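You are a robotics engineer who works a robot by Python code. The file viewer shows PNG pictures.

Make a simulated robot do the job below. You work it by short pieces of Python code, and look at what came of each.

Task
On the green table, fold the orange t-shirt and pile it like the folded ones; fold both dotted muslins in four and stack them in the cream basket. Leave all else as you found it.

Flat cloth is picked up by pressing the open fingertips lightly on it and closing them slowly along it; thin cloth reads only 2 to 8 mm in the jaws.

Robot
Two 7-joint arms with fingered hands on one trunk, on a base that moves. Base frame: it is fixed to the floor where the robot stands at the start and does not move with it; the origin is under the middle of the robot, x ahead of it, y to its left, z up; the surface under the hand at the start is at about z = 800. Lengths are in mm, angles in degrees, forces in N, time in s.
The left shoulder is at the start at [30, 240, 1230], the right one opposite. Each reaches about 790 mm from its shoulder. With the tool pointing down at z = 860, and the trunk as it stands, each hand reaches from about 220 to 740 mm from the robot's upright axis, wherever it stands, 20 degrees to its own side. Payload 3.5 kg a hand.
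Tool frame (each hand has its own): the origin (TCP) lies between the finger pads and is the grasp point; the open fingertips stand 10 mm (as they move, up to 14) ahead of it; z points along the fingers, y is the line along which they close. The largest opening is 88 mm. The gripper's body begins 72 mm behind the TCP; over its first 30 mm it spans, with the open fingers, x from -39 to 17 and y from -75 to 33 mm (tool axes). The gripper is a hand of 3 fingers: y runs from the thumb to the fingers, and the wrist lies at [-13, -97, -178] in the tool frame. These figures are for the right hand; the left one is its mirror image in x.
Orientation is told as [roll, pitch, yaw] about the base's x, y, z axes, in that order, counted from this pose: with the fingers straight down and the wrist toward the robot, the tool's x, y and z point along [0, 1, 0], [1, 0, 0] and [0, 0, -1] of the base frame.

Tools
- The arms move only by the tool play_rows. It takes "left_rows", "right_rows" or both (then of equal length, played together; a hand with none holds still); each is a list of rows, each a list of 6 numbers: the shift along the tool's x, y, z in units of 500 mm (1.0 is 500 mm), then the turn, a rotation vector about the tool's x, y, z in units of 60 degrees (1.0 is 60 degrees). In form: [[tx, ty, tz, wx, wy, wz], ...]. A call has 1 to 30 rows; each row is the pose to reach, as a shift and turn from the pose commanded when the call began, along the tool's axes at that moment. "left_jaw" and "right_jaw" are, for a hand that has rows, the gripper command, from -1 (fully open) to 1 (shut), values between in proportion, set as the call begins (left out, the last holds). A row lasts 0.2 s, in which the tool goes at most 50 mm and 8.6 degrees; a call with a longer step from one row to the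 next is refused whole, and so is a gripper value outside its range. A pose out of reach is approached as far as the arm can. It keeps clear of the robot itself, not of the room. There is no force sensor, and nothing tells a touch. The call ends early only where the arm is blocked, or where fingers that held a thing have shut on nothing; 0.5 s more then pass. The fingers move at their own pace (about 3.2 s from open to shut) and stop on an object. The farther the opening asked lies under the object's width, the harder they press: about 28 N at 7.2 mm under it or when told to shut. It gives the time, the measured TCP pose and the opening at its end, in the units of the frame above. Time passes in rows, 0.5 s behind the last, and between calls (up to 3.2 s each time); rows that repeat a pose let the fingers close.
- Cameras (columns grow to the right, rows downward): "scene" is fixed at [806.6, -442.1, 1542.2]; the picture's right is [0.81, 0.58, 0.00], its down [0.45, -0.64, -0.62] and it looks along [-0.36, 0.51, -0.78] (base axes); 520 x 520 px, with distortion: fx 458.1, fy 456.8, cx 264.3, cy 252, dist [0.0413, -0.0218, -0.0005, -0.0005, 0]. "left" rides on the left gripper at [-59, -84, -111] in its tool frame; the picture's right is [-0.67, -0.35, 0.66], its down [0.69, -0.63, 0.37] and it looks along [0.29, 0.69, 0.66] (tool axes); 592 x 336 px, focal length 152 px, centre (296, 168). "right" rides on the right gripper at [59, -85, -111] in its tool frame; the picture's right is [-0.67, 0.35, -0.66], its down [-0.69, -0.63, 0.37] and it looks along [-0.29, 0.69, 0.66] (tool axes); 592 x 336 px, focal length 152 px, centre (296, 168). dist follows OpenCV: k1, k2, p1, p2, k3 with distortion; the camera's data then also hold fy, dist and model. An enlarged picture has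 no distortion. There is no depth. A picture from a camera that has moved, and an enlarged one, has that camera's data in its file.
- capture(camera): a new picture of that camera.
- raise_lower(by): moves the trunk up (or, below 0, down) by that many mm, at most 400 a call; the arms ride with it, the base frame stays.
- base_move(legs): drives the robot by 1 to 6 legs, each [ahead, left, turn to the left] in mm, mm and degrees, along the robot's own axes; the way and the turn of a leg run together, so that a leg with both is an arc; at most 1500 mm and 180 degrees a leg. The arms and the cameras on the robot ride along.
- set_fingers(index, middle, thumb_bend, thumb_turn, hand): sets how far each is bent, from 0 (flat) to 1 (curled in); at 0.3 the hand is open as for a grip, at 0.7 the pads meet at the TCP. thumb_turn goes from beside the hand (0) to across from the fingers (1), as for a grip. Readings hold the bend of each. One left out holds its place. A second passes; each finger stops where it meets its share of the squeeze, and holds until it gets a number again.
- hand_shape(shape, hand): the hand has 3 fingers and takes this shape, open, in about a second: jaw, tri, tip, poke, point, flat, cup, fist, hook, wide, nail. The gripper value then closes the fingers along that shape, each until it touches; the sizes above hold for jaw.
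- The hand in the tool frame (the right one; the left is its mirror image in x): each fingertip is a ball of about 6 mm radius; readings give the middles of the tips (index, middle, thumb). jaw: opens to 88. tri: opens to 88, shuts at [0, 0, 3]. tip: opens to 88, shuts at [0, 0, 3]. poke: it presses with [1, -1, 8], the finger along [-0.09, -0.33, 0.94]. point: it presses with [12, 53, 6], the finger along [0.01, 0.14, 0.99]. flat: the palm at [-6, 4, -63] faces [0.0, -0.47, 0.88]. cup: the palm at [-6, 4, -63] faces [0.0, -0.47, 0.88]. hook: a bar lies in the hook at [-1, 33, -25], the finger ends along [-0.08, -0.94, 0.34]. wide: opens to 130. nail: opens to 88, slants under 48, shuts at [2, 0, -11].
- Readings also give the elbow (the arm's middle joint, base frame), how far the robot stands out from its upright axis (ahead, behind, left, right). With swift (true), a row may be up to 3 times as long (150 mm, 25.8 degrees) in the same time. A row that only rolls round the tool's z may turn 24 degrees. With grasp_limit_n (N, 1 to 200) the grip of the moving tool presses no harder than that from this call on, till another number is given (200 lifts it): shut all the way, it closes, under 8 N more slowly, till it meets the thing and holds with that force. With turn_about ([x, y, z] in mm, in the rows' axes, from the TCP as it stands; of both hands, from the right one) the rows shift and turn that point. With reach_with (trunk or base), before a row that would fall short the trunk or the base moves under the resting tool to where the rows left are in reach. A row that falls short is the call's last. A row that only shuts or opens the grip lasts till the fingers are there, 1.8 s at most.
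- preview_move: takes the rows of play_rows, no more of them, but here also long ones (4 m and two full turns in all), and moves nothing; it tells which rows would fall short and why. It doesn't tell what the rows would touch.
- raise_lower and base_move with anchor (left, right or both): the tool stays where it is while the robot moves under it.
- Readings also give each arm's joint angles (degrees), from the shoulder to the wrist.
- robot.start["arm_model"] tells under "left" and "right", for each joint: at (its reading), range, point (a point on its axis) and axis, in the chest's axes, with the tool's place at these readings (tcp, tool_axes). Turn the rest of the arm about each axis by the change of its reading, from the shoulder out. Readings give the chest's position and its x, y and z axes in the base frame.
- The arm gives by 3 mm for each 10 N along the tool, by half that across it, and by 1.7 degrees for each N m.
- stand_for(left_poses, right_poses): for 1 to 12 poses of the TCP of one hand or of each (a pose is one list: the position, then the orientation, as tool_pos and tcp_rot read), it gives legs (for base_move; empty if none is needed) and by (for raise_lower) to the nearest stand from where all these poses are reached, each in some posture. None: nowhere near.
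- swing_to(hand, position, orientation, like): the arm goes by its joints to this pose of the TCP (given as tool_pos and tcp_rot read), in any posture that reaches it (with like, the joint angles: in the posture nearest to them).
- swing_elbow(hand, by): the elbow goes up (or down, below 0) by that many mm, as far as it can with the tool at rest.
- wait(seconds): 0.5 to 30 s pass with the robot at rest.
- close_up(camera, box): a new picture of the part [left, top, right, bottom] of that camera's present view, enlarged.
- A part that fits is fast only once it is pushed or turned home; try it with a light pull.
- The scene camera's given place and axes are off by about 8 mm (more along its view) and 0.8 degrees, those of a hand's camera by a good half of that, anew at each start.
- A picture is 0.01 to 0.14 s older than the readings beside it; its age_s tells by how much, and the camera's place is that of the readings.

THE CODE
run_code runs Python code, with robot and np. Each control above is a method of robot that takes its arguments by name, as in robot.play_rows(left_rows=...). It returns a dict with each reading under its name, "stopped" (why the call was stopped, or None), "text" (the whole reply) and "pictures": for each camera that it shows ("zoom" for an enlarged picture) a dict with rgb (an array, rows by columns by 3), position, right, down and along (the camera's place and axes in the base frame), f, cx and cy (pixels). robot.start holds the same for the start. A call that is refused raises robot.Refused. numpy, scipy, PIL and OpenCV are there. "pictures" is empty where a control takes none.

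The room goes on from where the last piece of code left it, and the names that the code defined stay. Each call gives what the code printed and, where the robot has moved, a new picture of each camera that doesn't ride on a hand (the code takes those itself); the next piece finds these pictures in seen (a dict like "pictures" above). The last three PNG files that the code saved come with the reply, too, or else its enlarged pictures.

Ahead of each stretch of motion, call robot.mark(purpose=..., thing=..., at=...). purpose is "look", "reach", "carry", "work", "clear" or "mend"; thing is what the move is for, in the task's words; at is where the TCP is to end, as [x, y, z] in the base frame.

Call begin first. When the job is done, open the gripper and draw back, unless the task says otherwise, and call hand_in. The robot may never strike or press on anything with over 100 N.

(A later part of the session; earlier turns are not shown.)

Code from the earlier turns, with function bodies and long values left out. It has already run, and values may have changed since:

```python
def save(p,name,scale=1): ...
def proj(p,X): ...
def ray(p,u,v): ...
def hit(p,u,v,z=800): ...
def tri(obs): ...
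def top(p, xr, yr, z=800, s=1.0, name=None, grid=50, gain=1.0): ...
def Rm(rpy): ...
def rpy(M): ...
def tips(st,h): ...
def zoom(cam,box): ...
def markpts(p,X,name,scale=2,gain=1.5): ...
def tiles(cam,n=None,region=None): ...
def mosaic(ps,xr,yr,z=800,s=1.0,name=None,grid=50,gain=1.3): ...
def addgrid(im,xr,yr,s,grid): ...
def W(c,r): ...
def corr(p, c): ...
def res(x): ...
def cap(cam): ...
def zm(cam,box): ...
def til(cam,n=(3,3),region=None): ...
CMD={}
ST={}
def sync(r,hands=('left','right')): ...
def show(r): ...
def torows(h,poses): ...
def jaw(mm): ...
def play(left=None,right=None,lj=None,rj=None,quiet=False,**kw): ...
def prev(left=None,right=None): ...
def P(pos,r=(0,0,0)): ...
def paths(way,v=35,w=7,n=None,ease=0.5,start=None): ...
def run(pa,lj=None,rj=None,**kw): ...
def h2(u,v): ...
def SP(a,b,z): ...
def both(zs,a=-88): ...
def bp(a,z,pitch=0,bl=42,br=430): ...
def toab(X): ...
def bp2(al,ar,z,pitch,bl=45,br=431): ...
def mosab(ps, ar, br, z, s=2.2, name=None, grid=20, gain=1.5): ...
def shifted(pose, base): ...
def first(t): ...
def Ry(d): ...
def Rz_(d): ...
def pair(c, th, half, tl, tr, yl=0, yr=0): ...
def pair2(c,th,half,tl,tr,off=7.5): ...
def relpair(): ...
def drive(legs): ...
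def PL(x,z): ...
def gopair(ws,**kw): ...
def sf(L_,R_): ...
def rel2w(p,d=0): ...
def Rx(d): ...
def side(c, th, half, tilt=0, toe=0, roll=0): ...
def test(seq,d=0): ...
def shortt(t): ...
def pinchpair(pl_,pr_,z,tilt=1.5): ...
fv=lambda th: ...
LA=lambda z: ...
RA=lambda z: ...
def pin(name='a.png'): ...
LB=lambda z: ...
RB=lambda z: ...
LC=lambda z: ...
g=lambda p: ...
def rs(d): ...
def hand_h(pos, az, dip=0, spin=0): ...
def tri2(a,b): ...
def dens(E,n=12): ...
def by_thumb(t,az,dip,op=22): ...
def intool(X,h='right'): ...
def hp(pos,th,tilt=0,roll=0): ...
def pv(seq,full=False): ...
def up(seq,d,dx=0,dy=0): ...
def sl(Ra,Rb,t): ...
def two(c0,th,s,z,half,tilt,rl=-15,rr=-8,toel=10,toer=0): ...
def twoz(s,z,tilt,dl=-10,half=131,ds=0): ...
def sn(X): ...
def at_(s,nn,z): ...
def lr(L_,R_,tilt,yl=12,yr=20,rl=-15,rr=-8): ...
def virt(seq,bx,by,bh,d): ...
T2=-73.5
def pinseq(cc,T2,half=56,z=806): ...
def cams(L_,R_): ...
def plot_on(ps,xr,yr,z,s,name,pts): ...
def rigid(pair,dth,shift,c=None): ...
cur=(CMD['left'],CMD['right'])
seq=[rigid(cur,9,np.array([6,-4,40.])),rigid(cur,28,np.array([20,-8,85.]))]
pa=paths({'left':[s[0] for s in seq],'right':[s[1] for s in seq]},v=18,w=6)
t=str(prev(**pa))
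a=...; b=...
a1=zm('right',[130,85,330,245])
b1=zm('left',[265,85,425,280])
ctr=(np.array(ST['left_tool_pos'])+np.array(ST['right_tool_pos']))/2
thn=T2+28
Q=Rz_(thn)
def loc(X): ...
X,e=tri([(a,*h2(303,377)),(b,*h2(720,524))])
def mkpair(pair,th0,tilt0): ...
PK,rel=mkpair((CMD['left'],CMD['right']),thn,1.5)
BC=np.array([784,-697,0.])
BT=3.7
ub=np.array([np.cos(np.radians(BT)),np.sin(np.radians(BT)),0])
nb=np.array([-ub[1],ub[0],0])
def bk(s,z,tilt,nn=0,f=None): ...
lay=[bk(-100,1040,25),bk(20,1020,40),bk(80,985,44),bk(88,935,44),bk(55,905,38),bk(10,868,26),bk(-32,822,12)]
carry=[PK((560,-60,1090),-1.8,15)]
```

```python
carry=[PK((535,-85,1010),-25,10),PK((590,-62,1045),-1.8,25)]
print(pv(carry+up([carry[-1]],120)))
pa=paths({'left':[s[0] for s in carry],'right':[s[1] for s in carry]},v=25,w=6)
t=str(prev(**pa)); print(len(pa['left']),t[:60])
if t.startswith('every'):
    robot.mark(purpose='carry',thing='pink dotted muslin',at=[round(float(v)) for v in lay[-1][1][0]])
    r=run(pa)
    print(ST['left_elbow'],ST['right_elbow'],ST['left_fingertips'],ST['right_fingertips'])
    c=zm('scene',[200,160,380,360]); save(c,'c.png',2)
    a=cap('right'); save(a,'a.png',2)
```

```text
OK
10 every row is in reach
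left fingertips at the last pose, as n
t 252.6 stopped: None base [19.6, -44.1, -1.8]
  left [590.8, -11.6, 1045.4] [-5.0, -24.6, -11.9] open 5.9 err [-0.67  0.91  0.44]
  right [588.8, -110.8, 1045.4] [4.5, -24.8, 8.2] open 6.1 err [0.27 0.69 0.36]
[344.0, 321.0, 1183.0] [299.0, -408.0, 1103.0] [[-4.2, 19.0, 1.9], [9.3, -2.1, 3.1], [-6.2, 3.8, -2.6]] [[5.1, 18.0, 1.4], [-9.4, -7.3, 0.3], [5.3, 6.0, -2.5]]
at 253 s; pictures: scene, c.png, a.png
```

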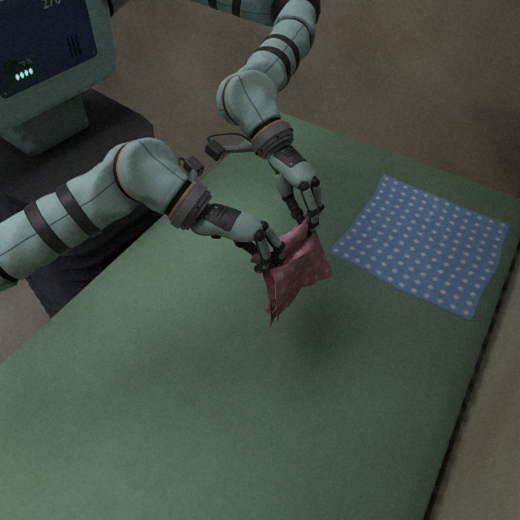

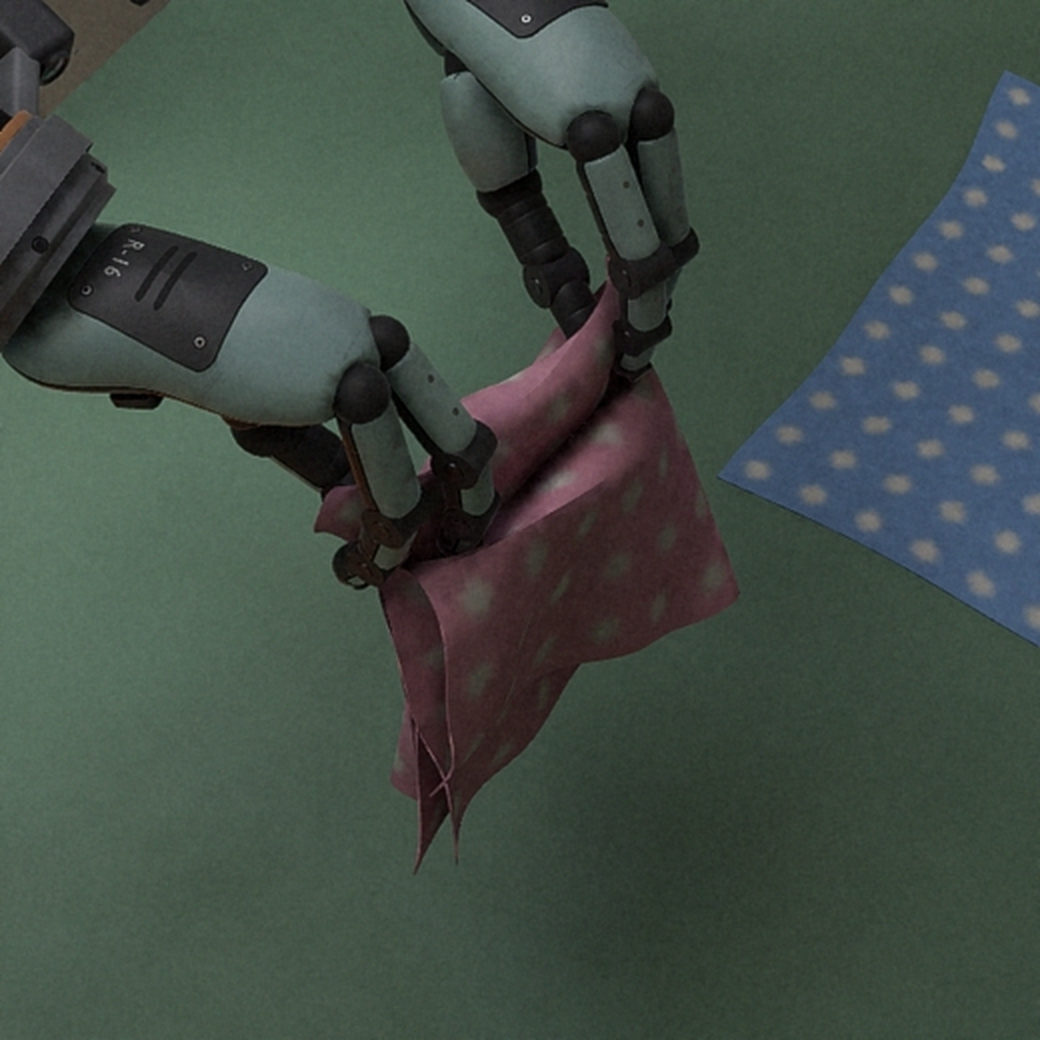

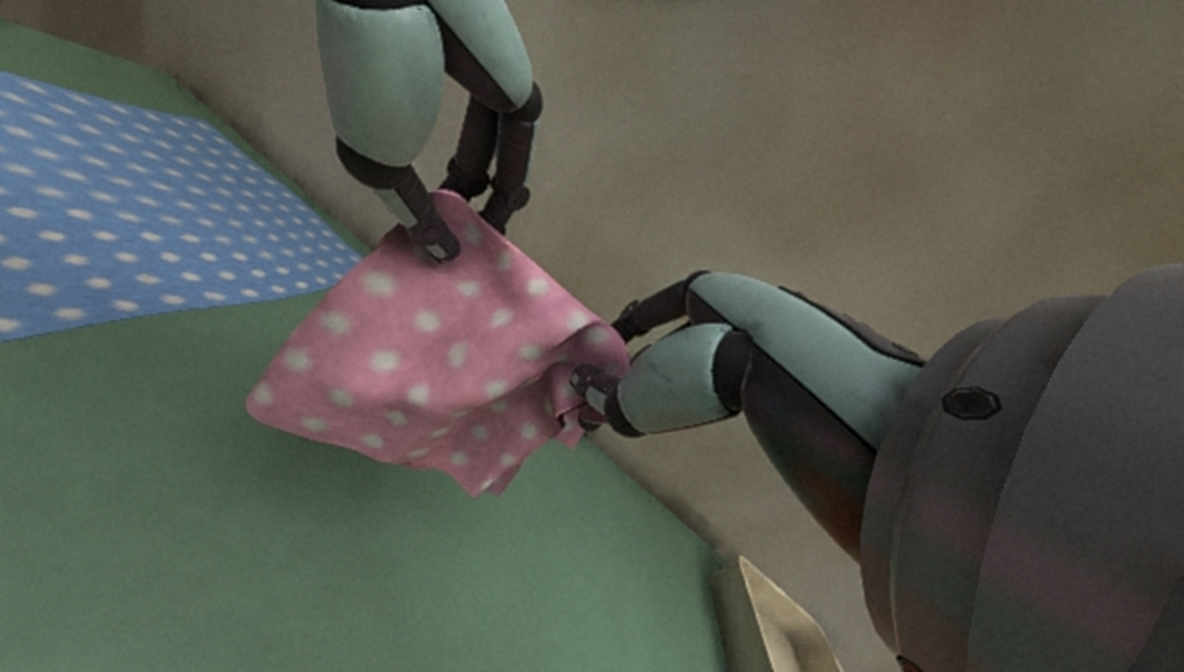

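```python
a1=zm('right',[200,170,320,270]); save(a1,'a.png',2)
b=cap('left'); save(b,'b.png',2)
c1=zm('scene',[245,255,315,330]); save(c1,'c.png',2)
ctr=(np.array(ST['left_tool_pos'])+np.array(ST['right_tool_pos']))/2; Q=Rz_(-1.8)
for pc in [(416,873),(457,864),(391,783),(433,795)]:
    for pa_ in [(475,496),(500,495),(572,447)]:
        X,e=tri([(c,*h2(*pc)),(a,*h2(*pa_))])
        if e[0]<4: print(pc,pa_,loc(X),round(float(e[0]),1))
```

```text
(416, 873) (475, 496) [  24.  -60. -130.] 2.5
(416, 873) (500, 495) [  28.  -70. -115.] 0.0
(457, 864) (475, 496) [  29.  -56. -131.] 3.7
(457, 864) (572, 447) [ 52. -84. -65.] 1.1
(391, 783) (475, 496) [   7.  -54. -105.] 0.2
(391, 783) (500, 495) [ 10. -62. -93.] 2.0
(433, 795) (572, 447) [ 37. -78. -53.] 0.3
at 253 s; pictures: a.png, b.png, c.png
```

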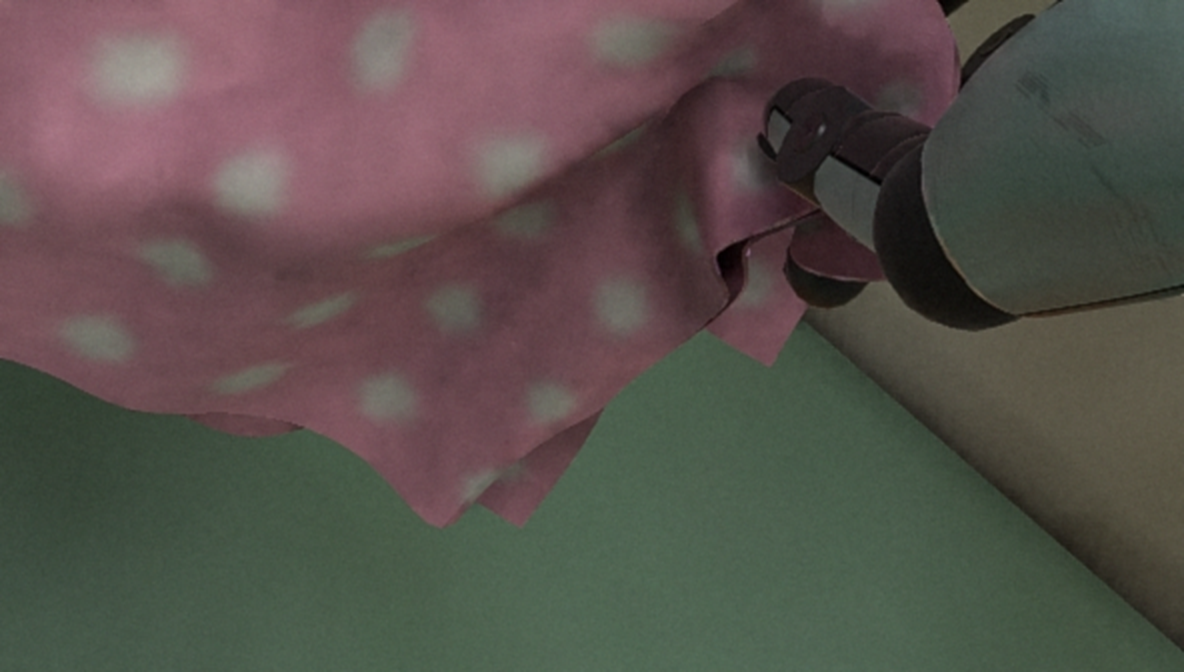

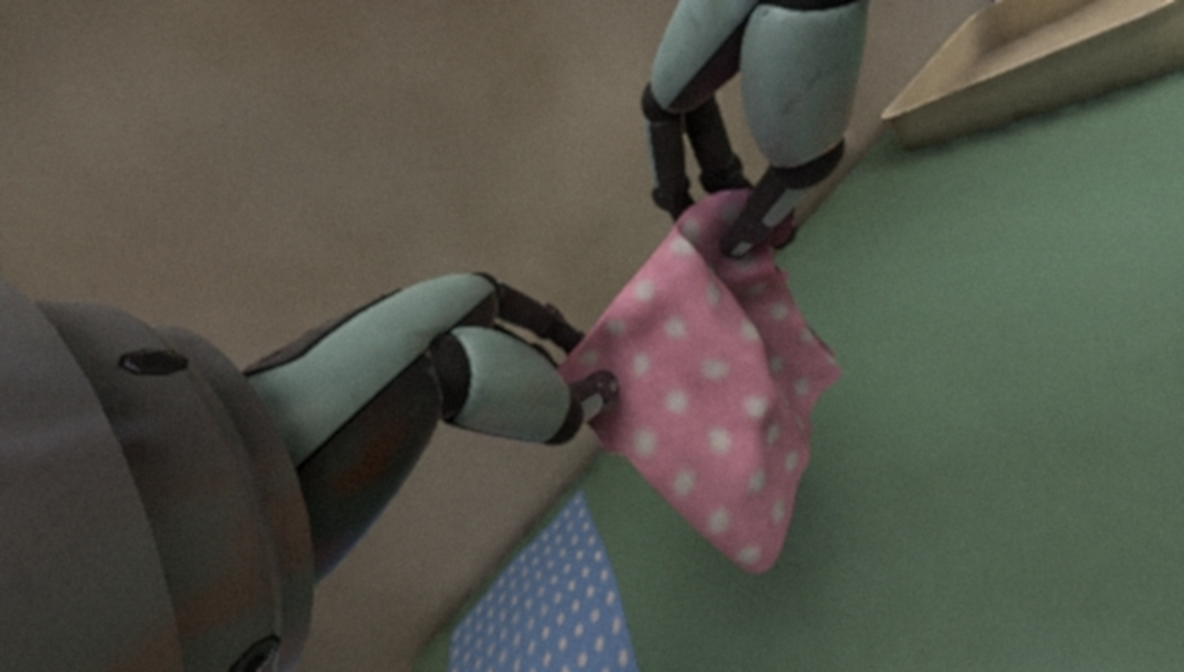

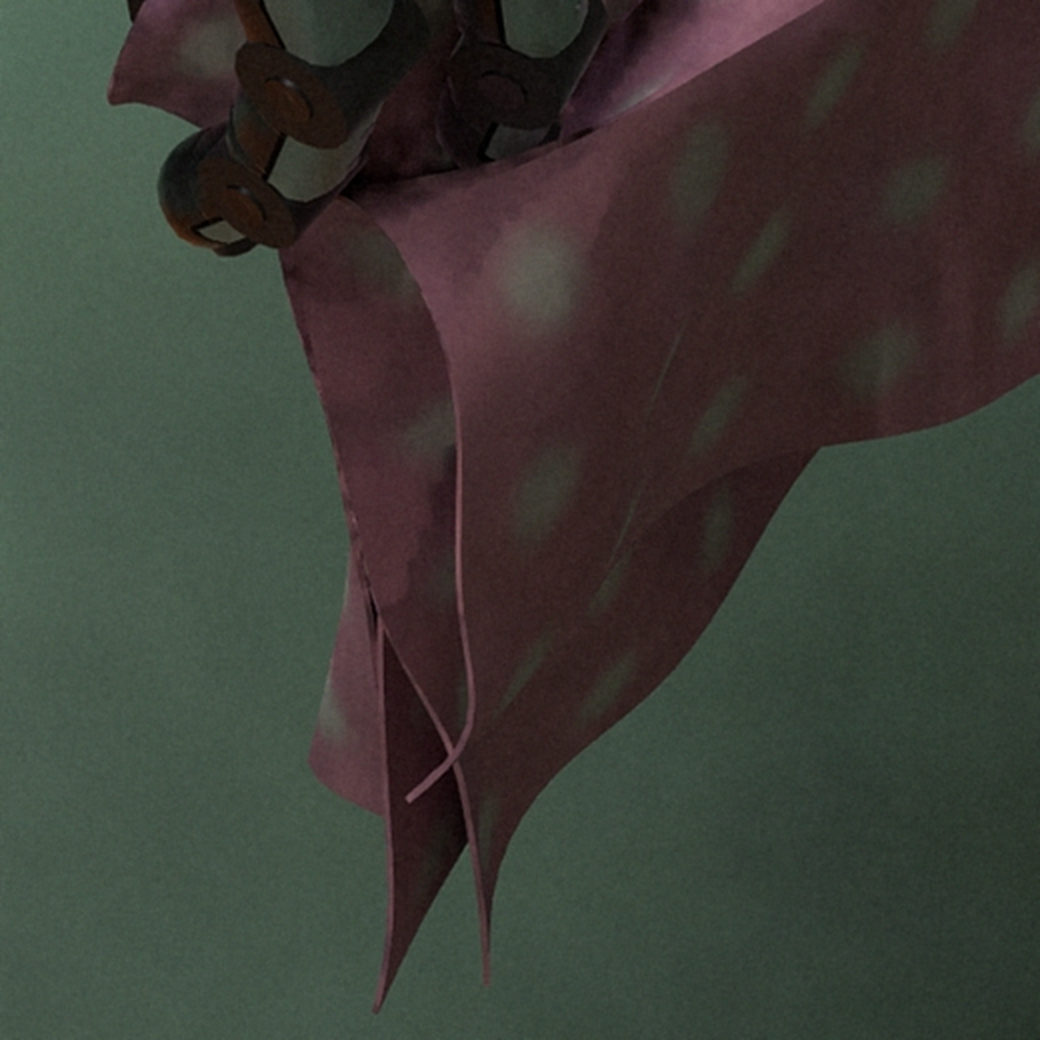

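```python
def leg_to(x,y,h):
    x0,y0,h0=ST['robot x, y, heading']
    d=Rz_(-(h0+h)/2)@np.array([x-x0,y-y0,0.])
    return [round(float(d[0]),1),round(float(d[1]),1),round(float(h-h0),1)]
lg=leg_to(78,-742,3.7); print(lg)
r=drive([lg]); sync(r)
print(ST['robot x, y, heading'],ST['left_elbow'],ST['right_elbow'])
a=cap('right'); b=cap('left'); save(a,'a.png',2); save(b,'b.png',2)
```

```text
[46.8, -698.8, 5.5]
t 257.3 stopped: None base [84.7, -735.4, 4.6]
  left [646.3, -635.2, 1045.0] [-4.9, -24.9, -5.0] open 5.9 err [-3.18  5.06  0.04]
  right [655.1, -733.9, 1045.5] [4.6, -24.7, 14.8] open 6.1 err [-2.5   5.05  0.46]
[84.7, -735.4, 4.6] [363.0, -335.0, 1182.0] [401.0, -1064.0, 1102.0]
at 258 s; pictures: scene, a.png, b.png
```

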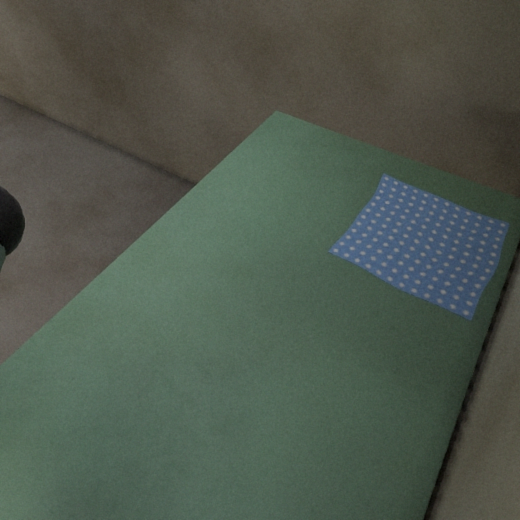

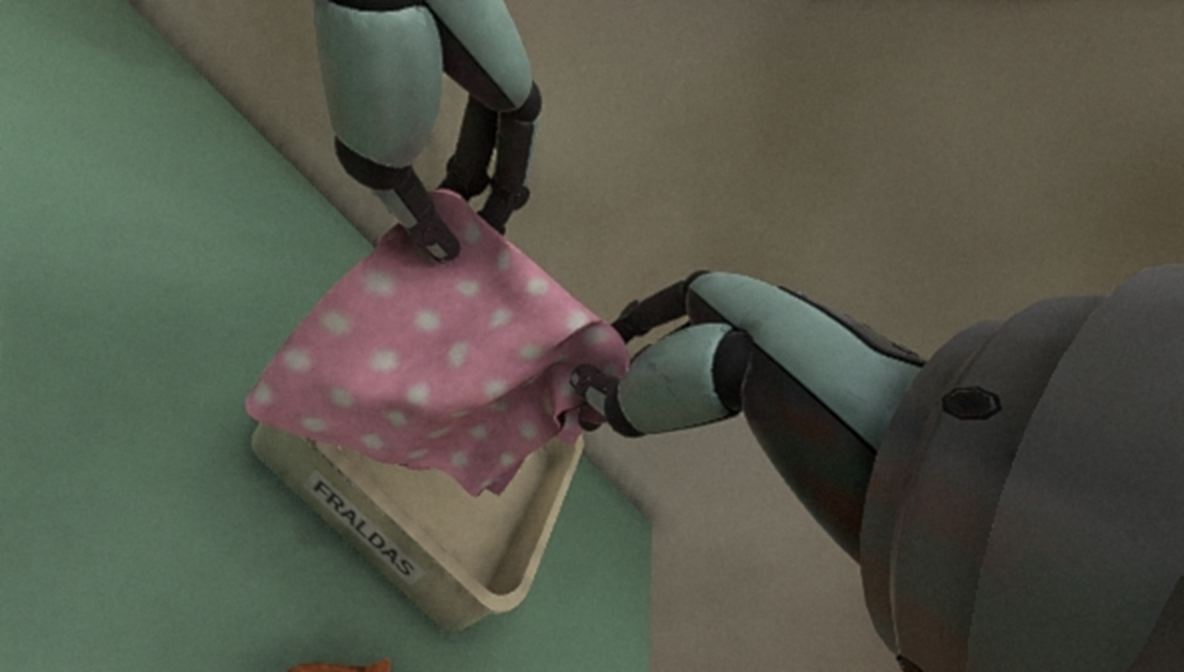

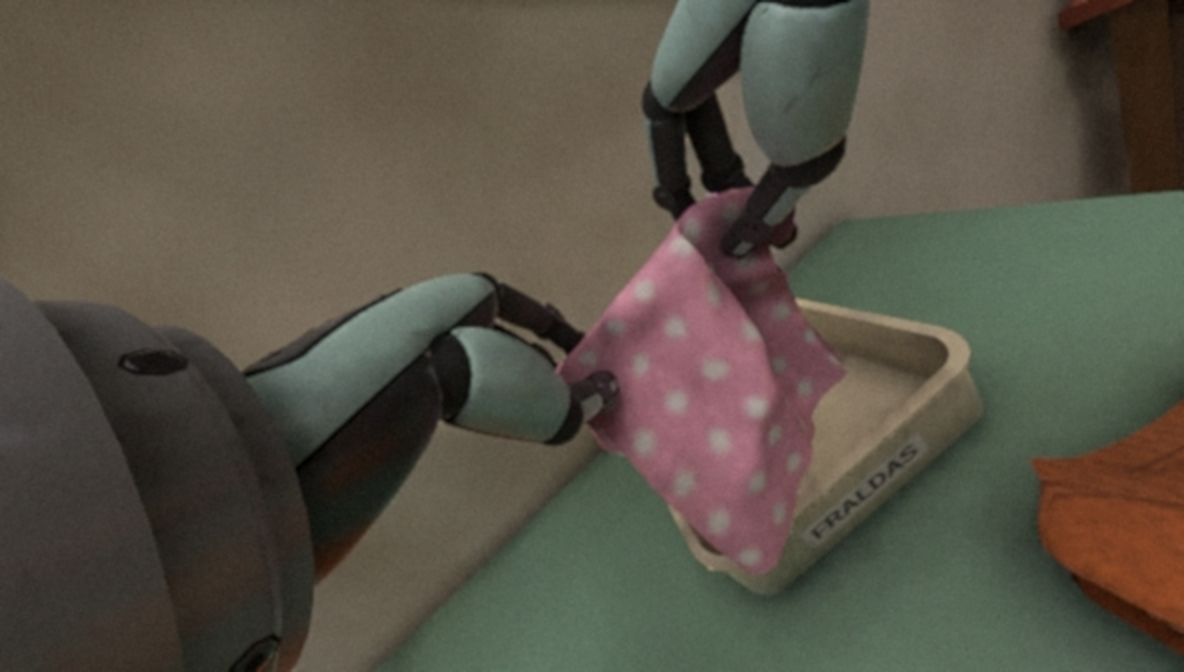

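```python
rim=[BC+sx*112*ub+sy*116*nb for sx in(-1,1) for sy in (-1,1)]
plot_on([a],(600,950),(-870,-520),870,2.5,'a.png',rim)
plot_on([b],(600,950),(-870,-520),870,2.5,'b.png',rim)
r=robot.raise_lower(by=-110,anchor='both'); print(r['text'][:300]); 
for k in r:
    if k in ST: ST[k]=r[k]
sync(r)
print(ST['left_tool_pos'],ST['right_tool_pos'],ST['left_tcp_rot'],ST['right_tcp_rot'],ST['left_elbow'],ST['right_elbow'],ST['chest position'],ST['chest axes'])
```

```text
t: 260.2
left_tool_pos: [646.1, -636.7, 1046.7]
left_tcp_rot: [-4.9, -25.0, -5.1]
left_opening: 5.9
left_shape: jaw
left_bend: [0.59, 0.72, 0.73, 1.0]
left_fingertips: [[-4.2, 19.0, 1.9], [9.3, -2.1, 3.1], [-6.2, 3.8, -2.6]]
left_joint angles: [86.8, 52.9, -59.7, 118.4, 61.4, -90.7, 104.8]
left_elbo
[646.1, -636.7, 1046.7] [654.7, -735.4, 1047.1] [-4.9, -25.0, -5.1] [4.6, -24.8, 14.7] [401.0, -323.0, 1127.0] [461.0, -1053.0, 1033.0] [111.6, -730.9, 1118.6] [[0.9807, 0.0799, -0.1783], [-0.0812, 0.9967, -0.0001], [0.1777, 0.0146, 0.984]]
at 260 s; pictures: scene, a.png, b.png
```

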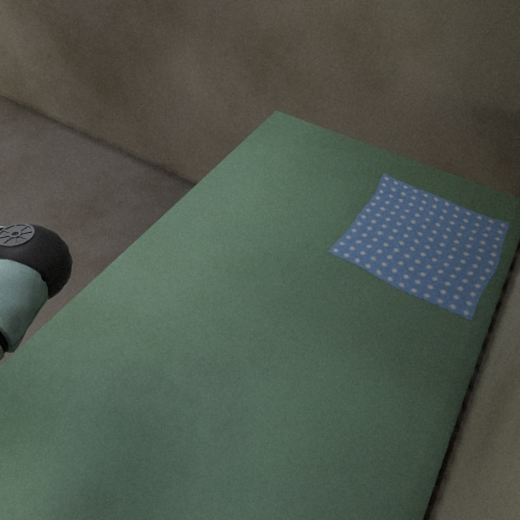

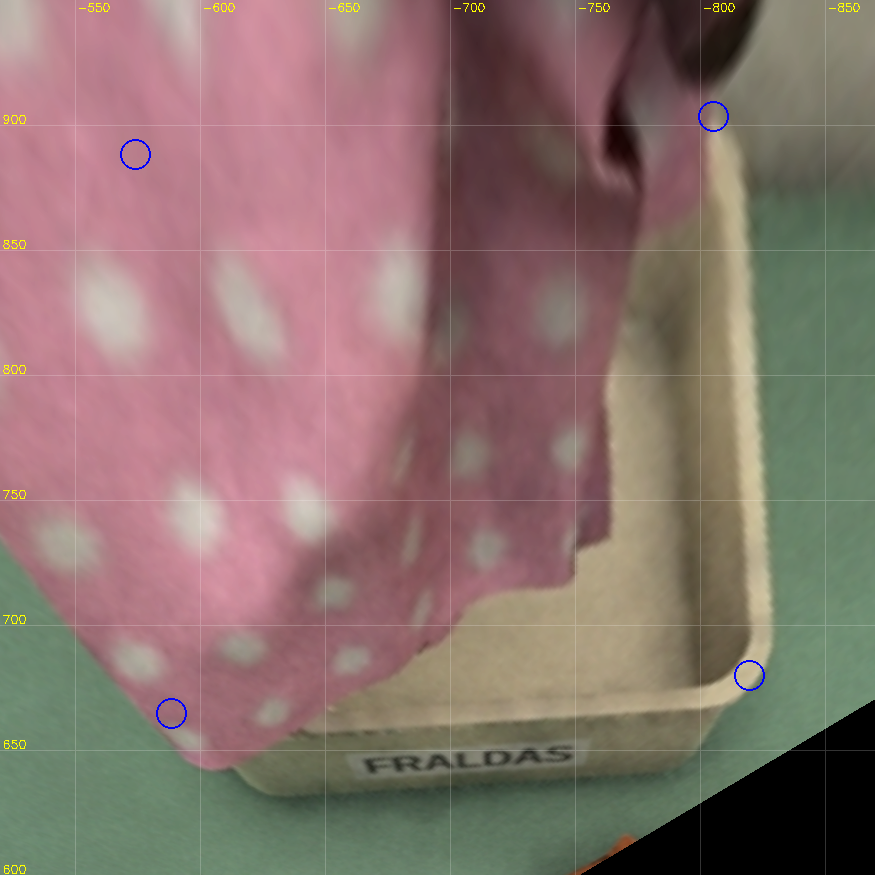

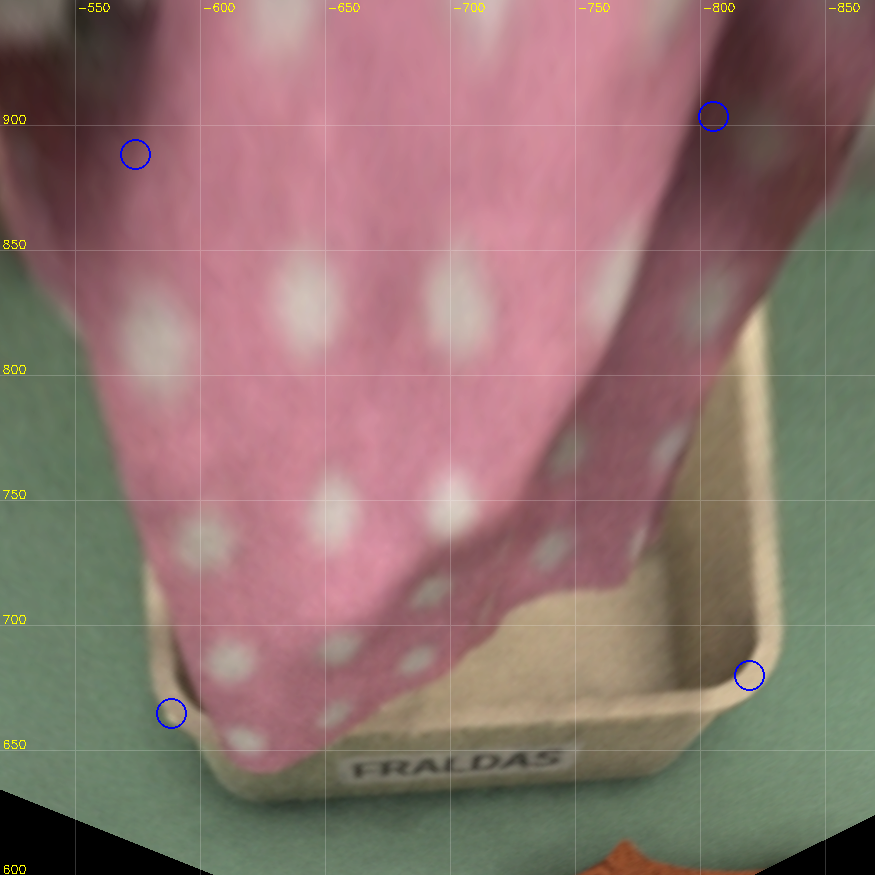

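```python
d=CMD['left'][0]-CMD['right'][0]; thn=np.degrees(np.arctan2(d[1],d[0]))-90; print(thn,np.linalg.norm(d))
PK,rel=mkpair((CMD['left'],CMD['right']),thn,25)
seq=[bk(-60,1040,32,4),bk(25,1012,39,4),bk(55,972,41,4),bk(66,940,41,4)]
rest=[bk(58,918,38,4),bk(30,907,31,4),bk(0,887,22,4),bk(-25,858,14,4),bk(-40,824,8,4)]
print(pv(seq+rest))
pa=paths({'left':[s[0] for s in seq],'right':[s[1] for s in seq]},v=25,w=6)
t=str(prev(**pa)); print(len(pa['left']),t[:60])
if t.startswith('every'):
    r=run(pa)
    print(ST['left_elbow'],ST['right_elbow'])
    a=cap('right'); b=cap('left'); save(a,'a.png',2); save(b,'b.png',2)
```

```text
4.9797605381796615 99.07476974487494
OK
12 every row is in reach
left fingertips at the last pose, as n
t 263.7 stopped: None base [84.6, -735.4, 4.6]
  left [846.6, -639.3, 937.8] [-1.0, -40.7, -8.6] open 5.9 err [ 0.14  0.01 -2.01]
  right [852.5, -737.5, 939.0] [1.3, -40.6, 15.5] open 6.1 err [-0.25  0.69 -1.19]
[431.9, -420.0, 1045.0] [460.0, -1000.0, 998.0]
at 264 s; pictures: scene, a.png, b.png
```

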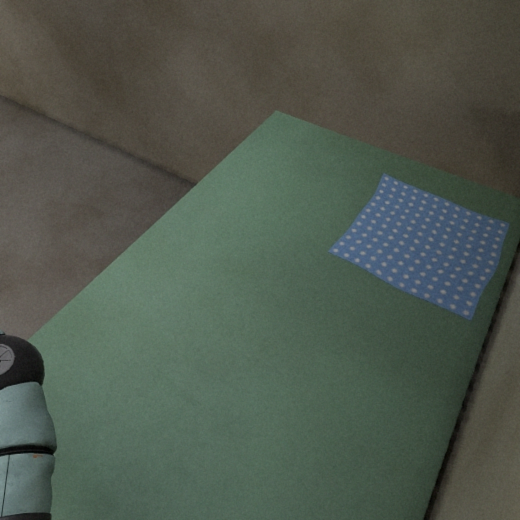

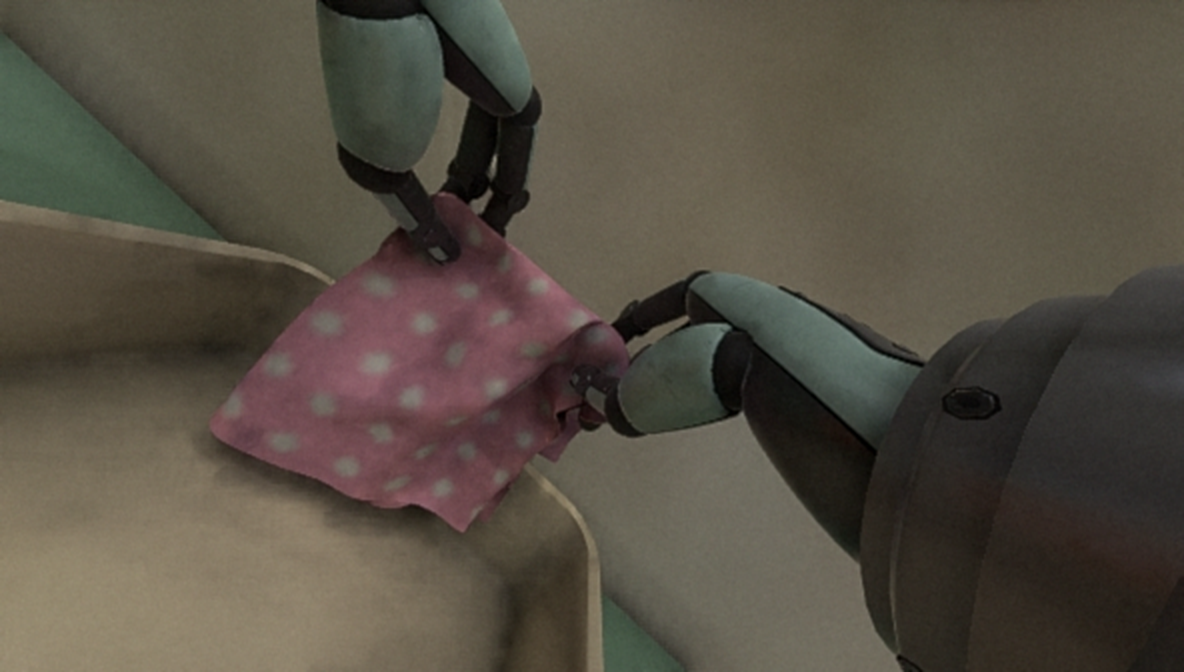

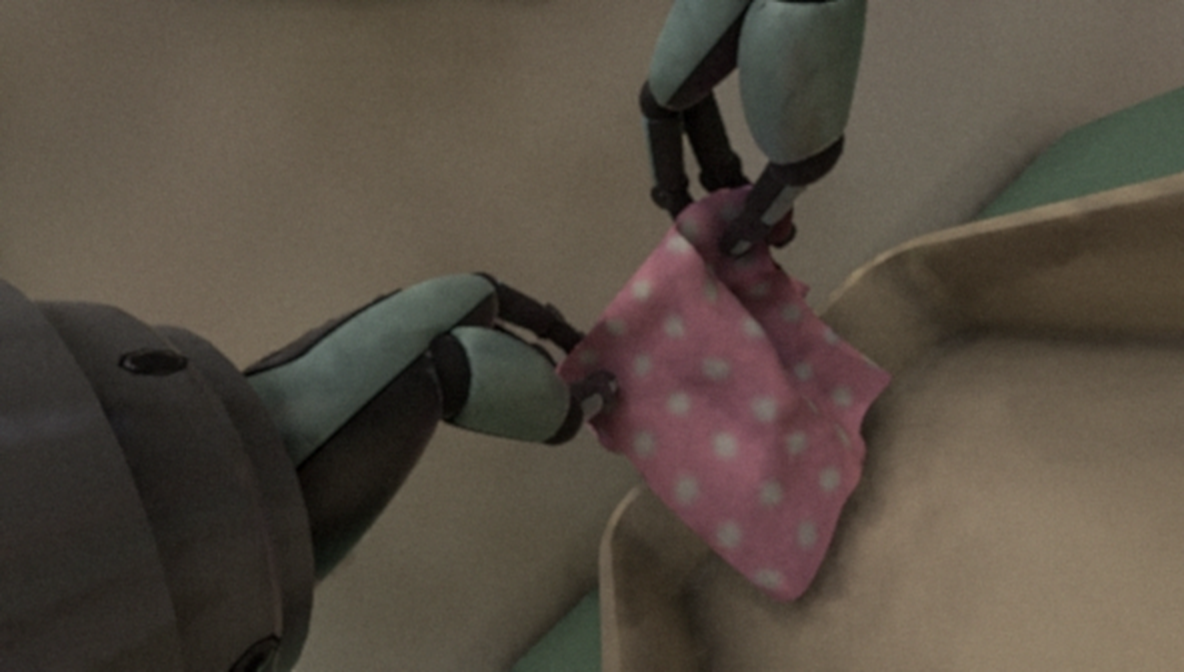

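```python
def bs(X): 
    X=np.array(X); return np.round([(X-BC)@ub,(X-BC)@nb,X[2]])
for nm,pa_,pb in [('left corner',(214,432),(793,600)),('right corner',(465,531),(890,378)),('far outer R',(555,461),(810,290)),('dotL',(232,407),(768,578)),('dot2',(283,441),(806,535)),('dot3',(346,466),(830,479)),('rim FR',(578,515),(865,265)),('floor FR',(505,580),(955,340))]:
    X,e=tri([(a,*h2(*pa_)),(b,*h2(*pb))]); print(nm,bs(X),round(float(e[0]),1))
for p in [(0,375),(150,360),(500,640),(470,535)]: print('floor edge r',bs(hit(a,*h2(*p),805)))
for p in [(1180,345),(900,375),(690,600),(700,660)]: print('floor edge l',bs(hit(b,*h2(*p),805)))
for p in [(0,208),(330,285),(530,470),(590,640)]: print('rim r',bs(hit(a,*h2(*p),870)))
```

```text
left corner [ 46.  55. 822.] 1.0
right corner [ 77. -55. 837.] 1.0
far outer R [ 95. -67. 892.] 0.9
dotL [ 45.  56. 837.] 0.5
dot2 [ 44.  32. 842.] 0.8
dot3 [ 49.   8. 848.] 0.7
rim FR [ 102. -103.  875.] 0.1
floor FR [ 75. -89. 833.] 2.4
floor edge r [ 31. 111. 805.]
floor edge r [ 67. 111. 805.]
floor edge r [  78. -113.  805.]
floor edge r [118. -69. 805.]
floor edge l [  35. -116.  805.]
floor edge l [110. -79. 805.]
floor edge l [ 96. 110. 805.]
floor edge l [ 67. 116. 805.]
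rim r [ 14. 119. 870.]
rim r [106. 100. 870.]
rim r [111. -64. 870.]
rim r [  43. -119.  870.]
at 264 s; pictures: none, as the robot has not moved
```

```python
for p in [(60,90),(180,200),(640,622)]: print('wall r',bs(hit(a,*h2(*p),800)))
for p in [(1010,175),(1130,110),(560,620)]: print('wall l',bs(hit(b,*h2(*p),800)))
def bk2(s,z,tilt,nn=0,dth=0,f=None): return (f or PK)(BC+s*ub+nn*nb+[0,0,z],BT+dth,tilt)
seq=[bk2(80,934,43,6,-9),bk2(78,919,42,6,-9),bk2(52,908,36,6,-7),bk2(12,886,25,5,-3),bk2(-20,856,15,5,-1),bk2(-38,825,8,5,0)]
print([ (bs(s[0][0]),bs(s[1][0])) for s in seq[:2]])
print(pv(seq))
```

```text
wall r [172. 383. 800.]
wall r [174. 271. 800.]
wall r [ 182. -255.  800.]
wall l [ 185. -301.  800.]
wall l [ 145. -337.  800.]
wall l [173. 239. 800.]
[(array([ 88.,  55., 934.]), array([ 72., -43., 934.])), (array([ 86.,  55., 919.]), array([ 70., -43., 919.]))]
OK
at 264 s; pictures: scene
```

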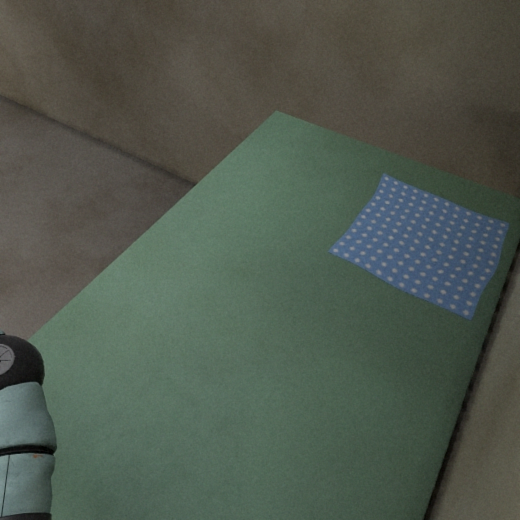

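```python
seq=[bk2(84,932,43,6,-9),bk2(80,913,42,6,-9),bk2(60,902,38,6,-8),bk2(24,887,29,6,-5),bk2(-14,858,17,6,-2),bk2(-38,825,8,6,0)]
pa=paths({'left':[s[0] for s in seq],'right':[s[1] for s in seq]},v=15,w=4.5)
print([tuple(bs((l[0]+r_[0])/2)) [::2] for l,r_ in zip(pa['left'],pa['right'])])
t=str(prev(**pa)); print(len(pa['left']),t[:160])
if t.startswith('every'):
    r=run(pa)
    print(ST['left_elbow'],ST['right_elbow'])
    a=cap('right'); b=cap('left'); save(a,'a.png',2); save(b,'b.png',2)
```

```text
[(np.float64(73.0), np.float64(939.0)), (np.float64(80.0), np.float64(937.0)), (np.float64(84.0), np.float64(934.0)), (np.float64(83.0), np.float64(925.0)), (np.float64(79.0), np.float64(912.0)), (np.float64(67.0), np.float64(905.0)), (np.float64(54.0), np.float64(899.0)), (np.float64(41.0), np.float64(894.0)), (np.float64(27.0), np.float64(889.0)), (np.float64(15.0), np.float64(882.0)), (np.float64(3.0), np.float64(873.0)), (np.float64(-7.0), np.float64(865.0)), (np.float64(-16.0), np.float64(856.0)), (np.float64(-23.0), np.float64(847.0)), (np.float64(-30.0), np.float64(839.0)), (np.float64(-34.0), np.float64(831.0)), (np.float64(-38.0), np.float64(825.0))]
17 every row is in reach
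left fingertips at the last pose, as now bent (base frame): [[760.0, -649.0, 825.0], [741.0, -635.0, 819.0], [745.0, -649.0, 827.0]]
right
t 267.8 stopped: None base [84.6, -735.4, 4.6]
  left [742.6, -644.1, 823.5] [-7.7, -8.1, -5.5] open 5.9 err [ 0.16 -0.07 -1.31]
  right [748.1, -742.8, 823.8] [7.6, -8.2, 12.6] open 6.1 err [-0.85  0.09 -1.39]
[434.0, -399.0, 1076.0] [438.0, -1014.0, 961.0]
at 268 s; pictures: scene, a.png, b.png
```

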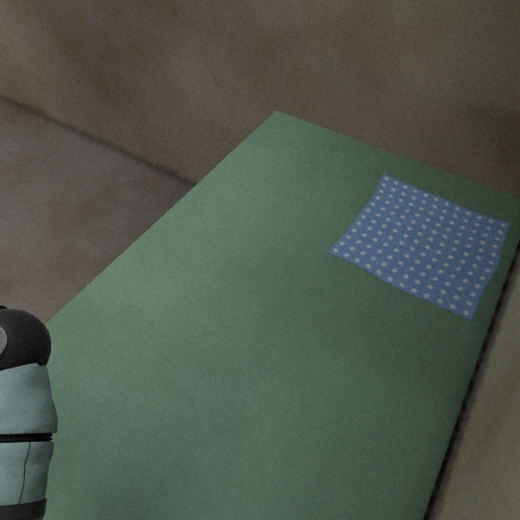

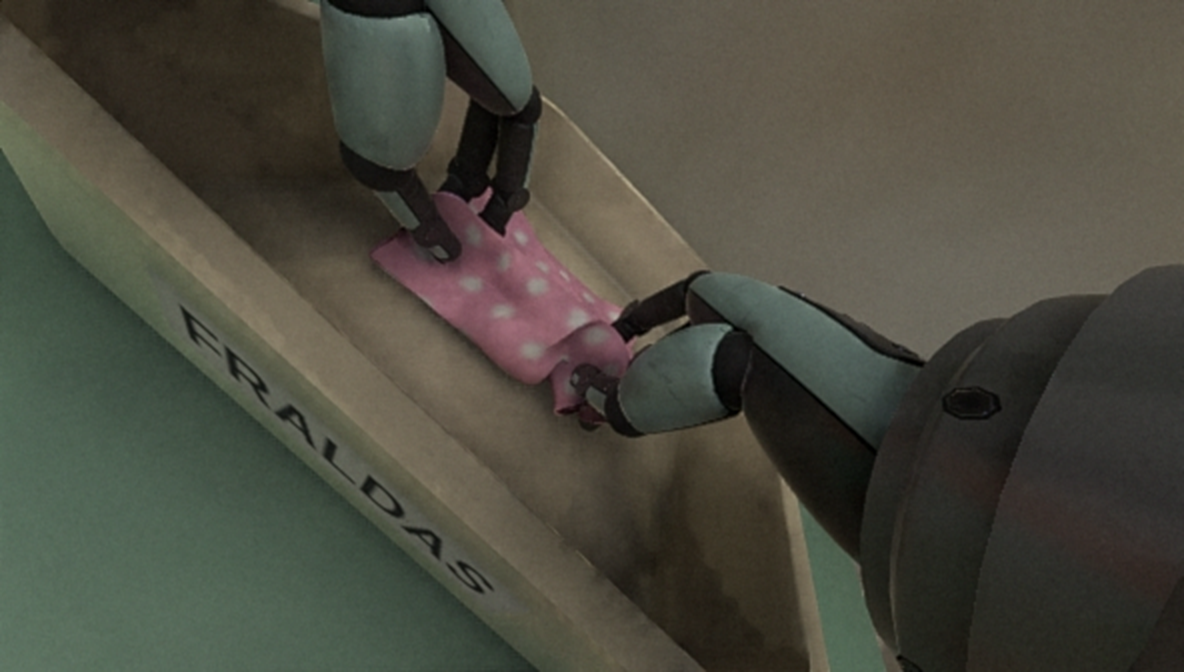

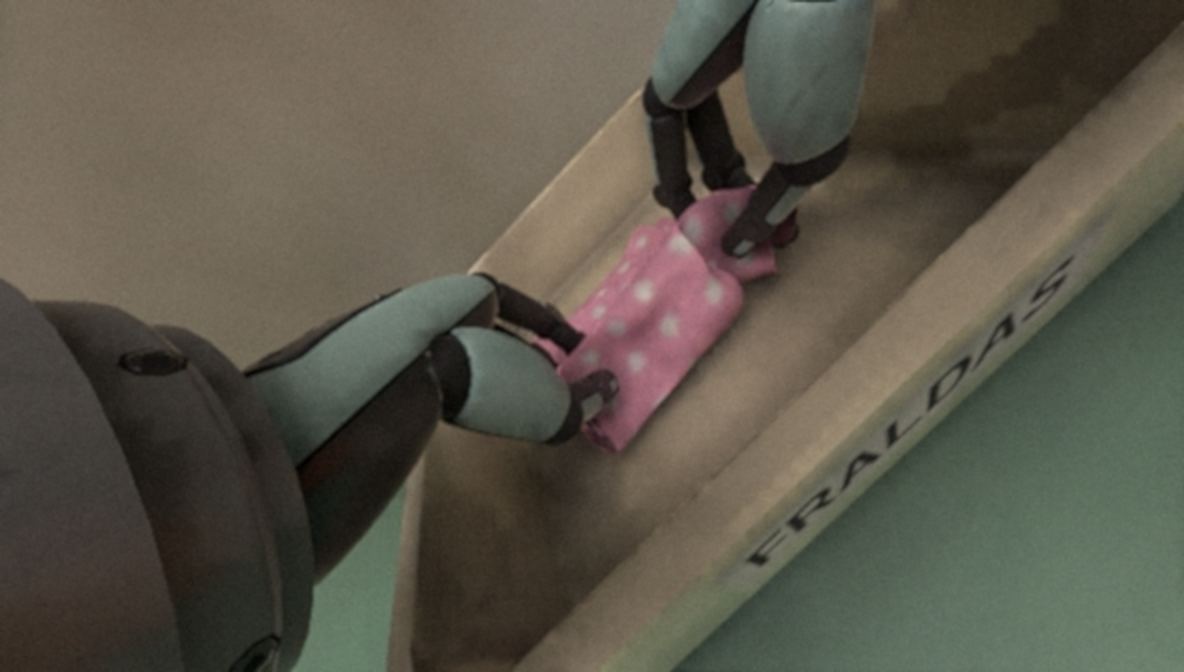

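```python
a1=zm('right',[175,80,345,225]); b1=zm('left',[255,80,415,235]); save(a1,'a.png',2); save(b1,'b.png',2)
for nm,pa_,pb in [('near L bulge',(373,256),(618,452)),('near R',(558,412),(776,273)),('near mid',(533,384),(742,300))]:
    X,e=tri([(a,*h2(*pa_)),(b,*h2(*pb))]); print(nm,bs(X),round(float(e[0]),1))
for p in [(490,187),(525,215),(560,270),(610,305)]: print('far r',bs(hit(a,*h2(*p),815)))
for p in [(533,340),(590,300),(637,228),(675,218)]: print('far l',bs(hit(b,*h2(*p),815)))
```

```text
near L bulge [-55.  67. 808.] 0.7
near R [-50. -40. 813.] 0.6
near mid [-46. -23. 812.] 0.3
far r [ 51.  94. 815.]
far r [ 59.  66. 815.]
far r [ 40.  17. 815.]
far r [ 56. -25. 815.]
far l [ 64.  76. 815.]
far l [ 45.  24. 815.]
far l [ 70. -40. 815.]
far l [ 41. -56. 815.]
at 268 s; pictures: a.png, b.png
```

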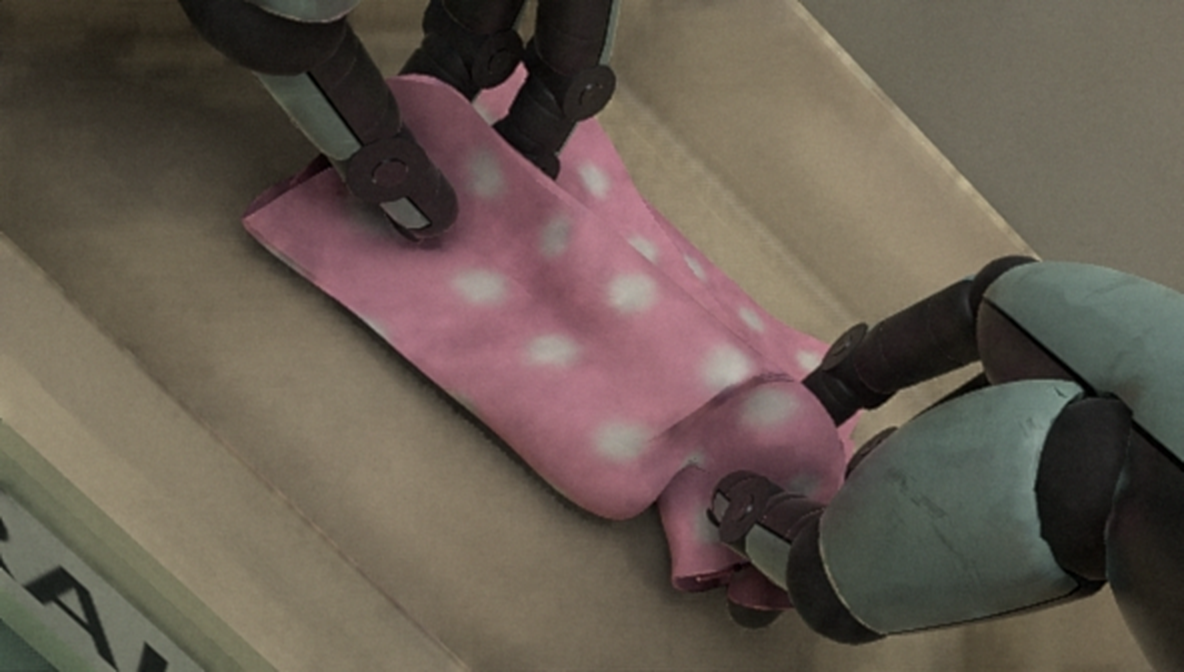

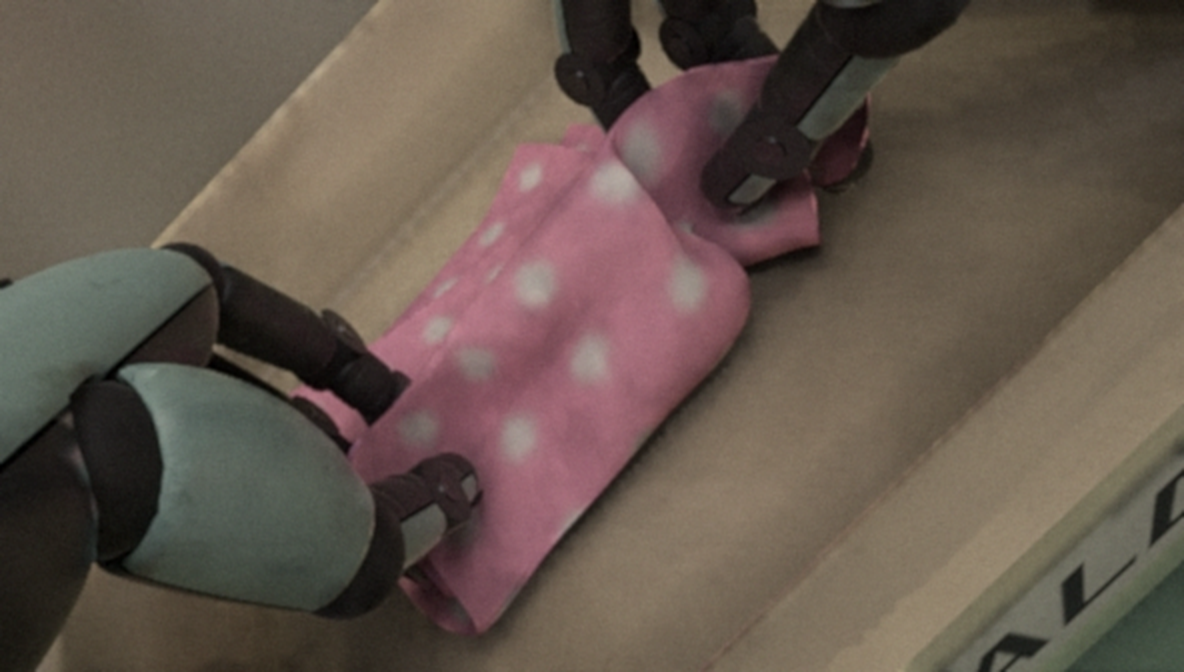

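```python
s0=bk2(-38,825,8,6,0)
seq=[bk2(-47,829,6,6),bk2(-59,838,4,6),bk2(-66,858,3,6),bk2(-62,905,3,6),bk2(-50,965,6,6)]
pa2=paths({'left':[s[0] for s in seq],'right':[s[1] for s in seq]},v=17,w=4.5)
pa={'left':[s0[0]]*3+list(pa2['left']),'right':[s0[1]]*3+list(pa2['right'])}
print([tuple(float(x) for x in bs((l[0]+r_[0])/2)[::2]) for l,r_ in zip(pa['left'],pa['right'])])
t=str(prev(**pa)); print(len(pa['left']),t[:160])
if t.startswith('every'):
    robot.mark(purpose='clear',thing='pink dotted muslin',at=[round(float(v)) for v in seq[-1][1][0]])
    r=run(pa,lj=jaw(34),rj=jaw(34))
    print(ST['left_elbow'],ST['right_elbow'])
    a=cap('right'); b=cap('left'); save(a,'a.png',2); save(b,'b.png',2)
```

```text
[(-38.0, 825.0), (-38.0, 825.0), (-38.0, 825.0), (-46.0, 829.0), (-56.0, 835.0), (-64.0, 847.0), (-66.0, 863.0), (-65.0, 880.0), (-63.0, 898.0), (-61.0, 915.0), (-58.0, 931.0), (-55.0, 945.0), (-52.0, 956.0), (-50.0, 965.0)]
14 every row is in reach
left fingertips at the last pose, as now bent (base frame): [[749.0, -650.0, 964.0], [729.0, -635.0, 959.0], [733.0, -650.0, 967.0]]
right
t 271.8 stopped: None base [84.6, -735.4, 4.6]
  left [730.5, -644.6, 962.7] [-8.1, -5.8, -5.4] open 34.2 err [ 0.04  0.21 -2.11]
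  right [736.5, -743.7, 963.5] [7.9, -5.9, 12.5] open 35.3 err [-0.48 -0.03 -1.69]
[429.0, -380.0, 1160.0] [467.0, -1019.0, 1026.0]
at 272 s; pictures: scene, a.png, b.png
```

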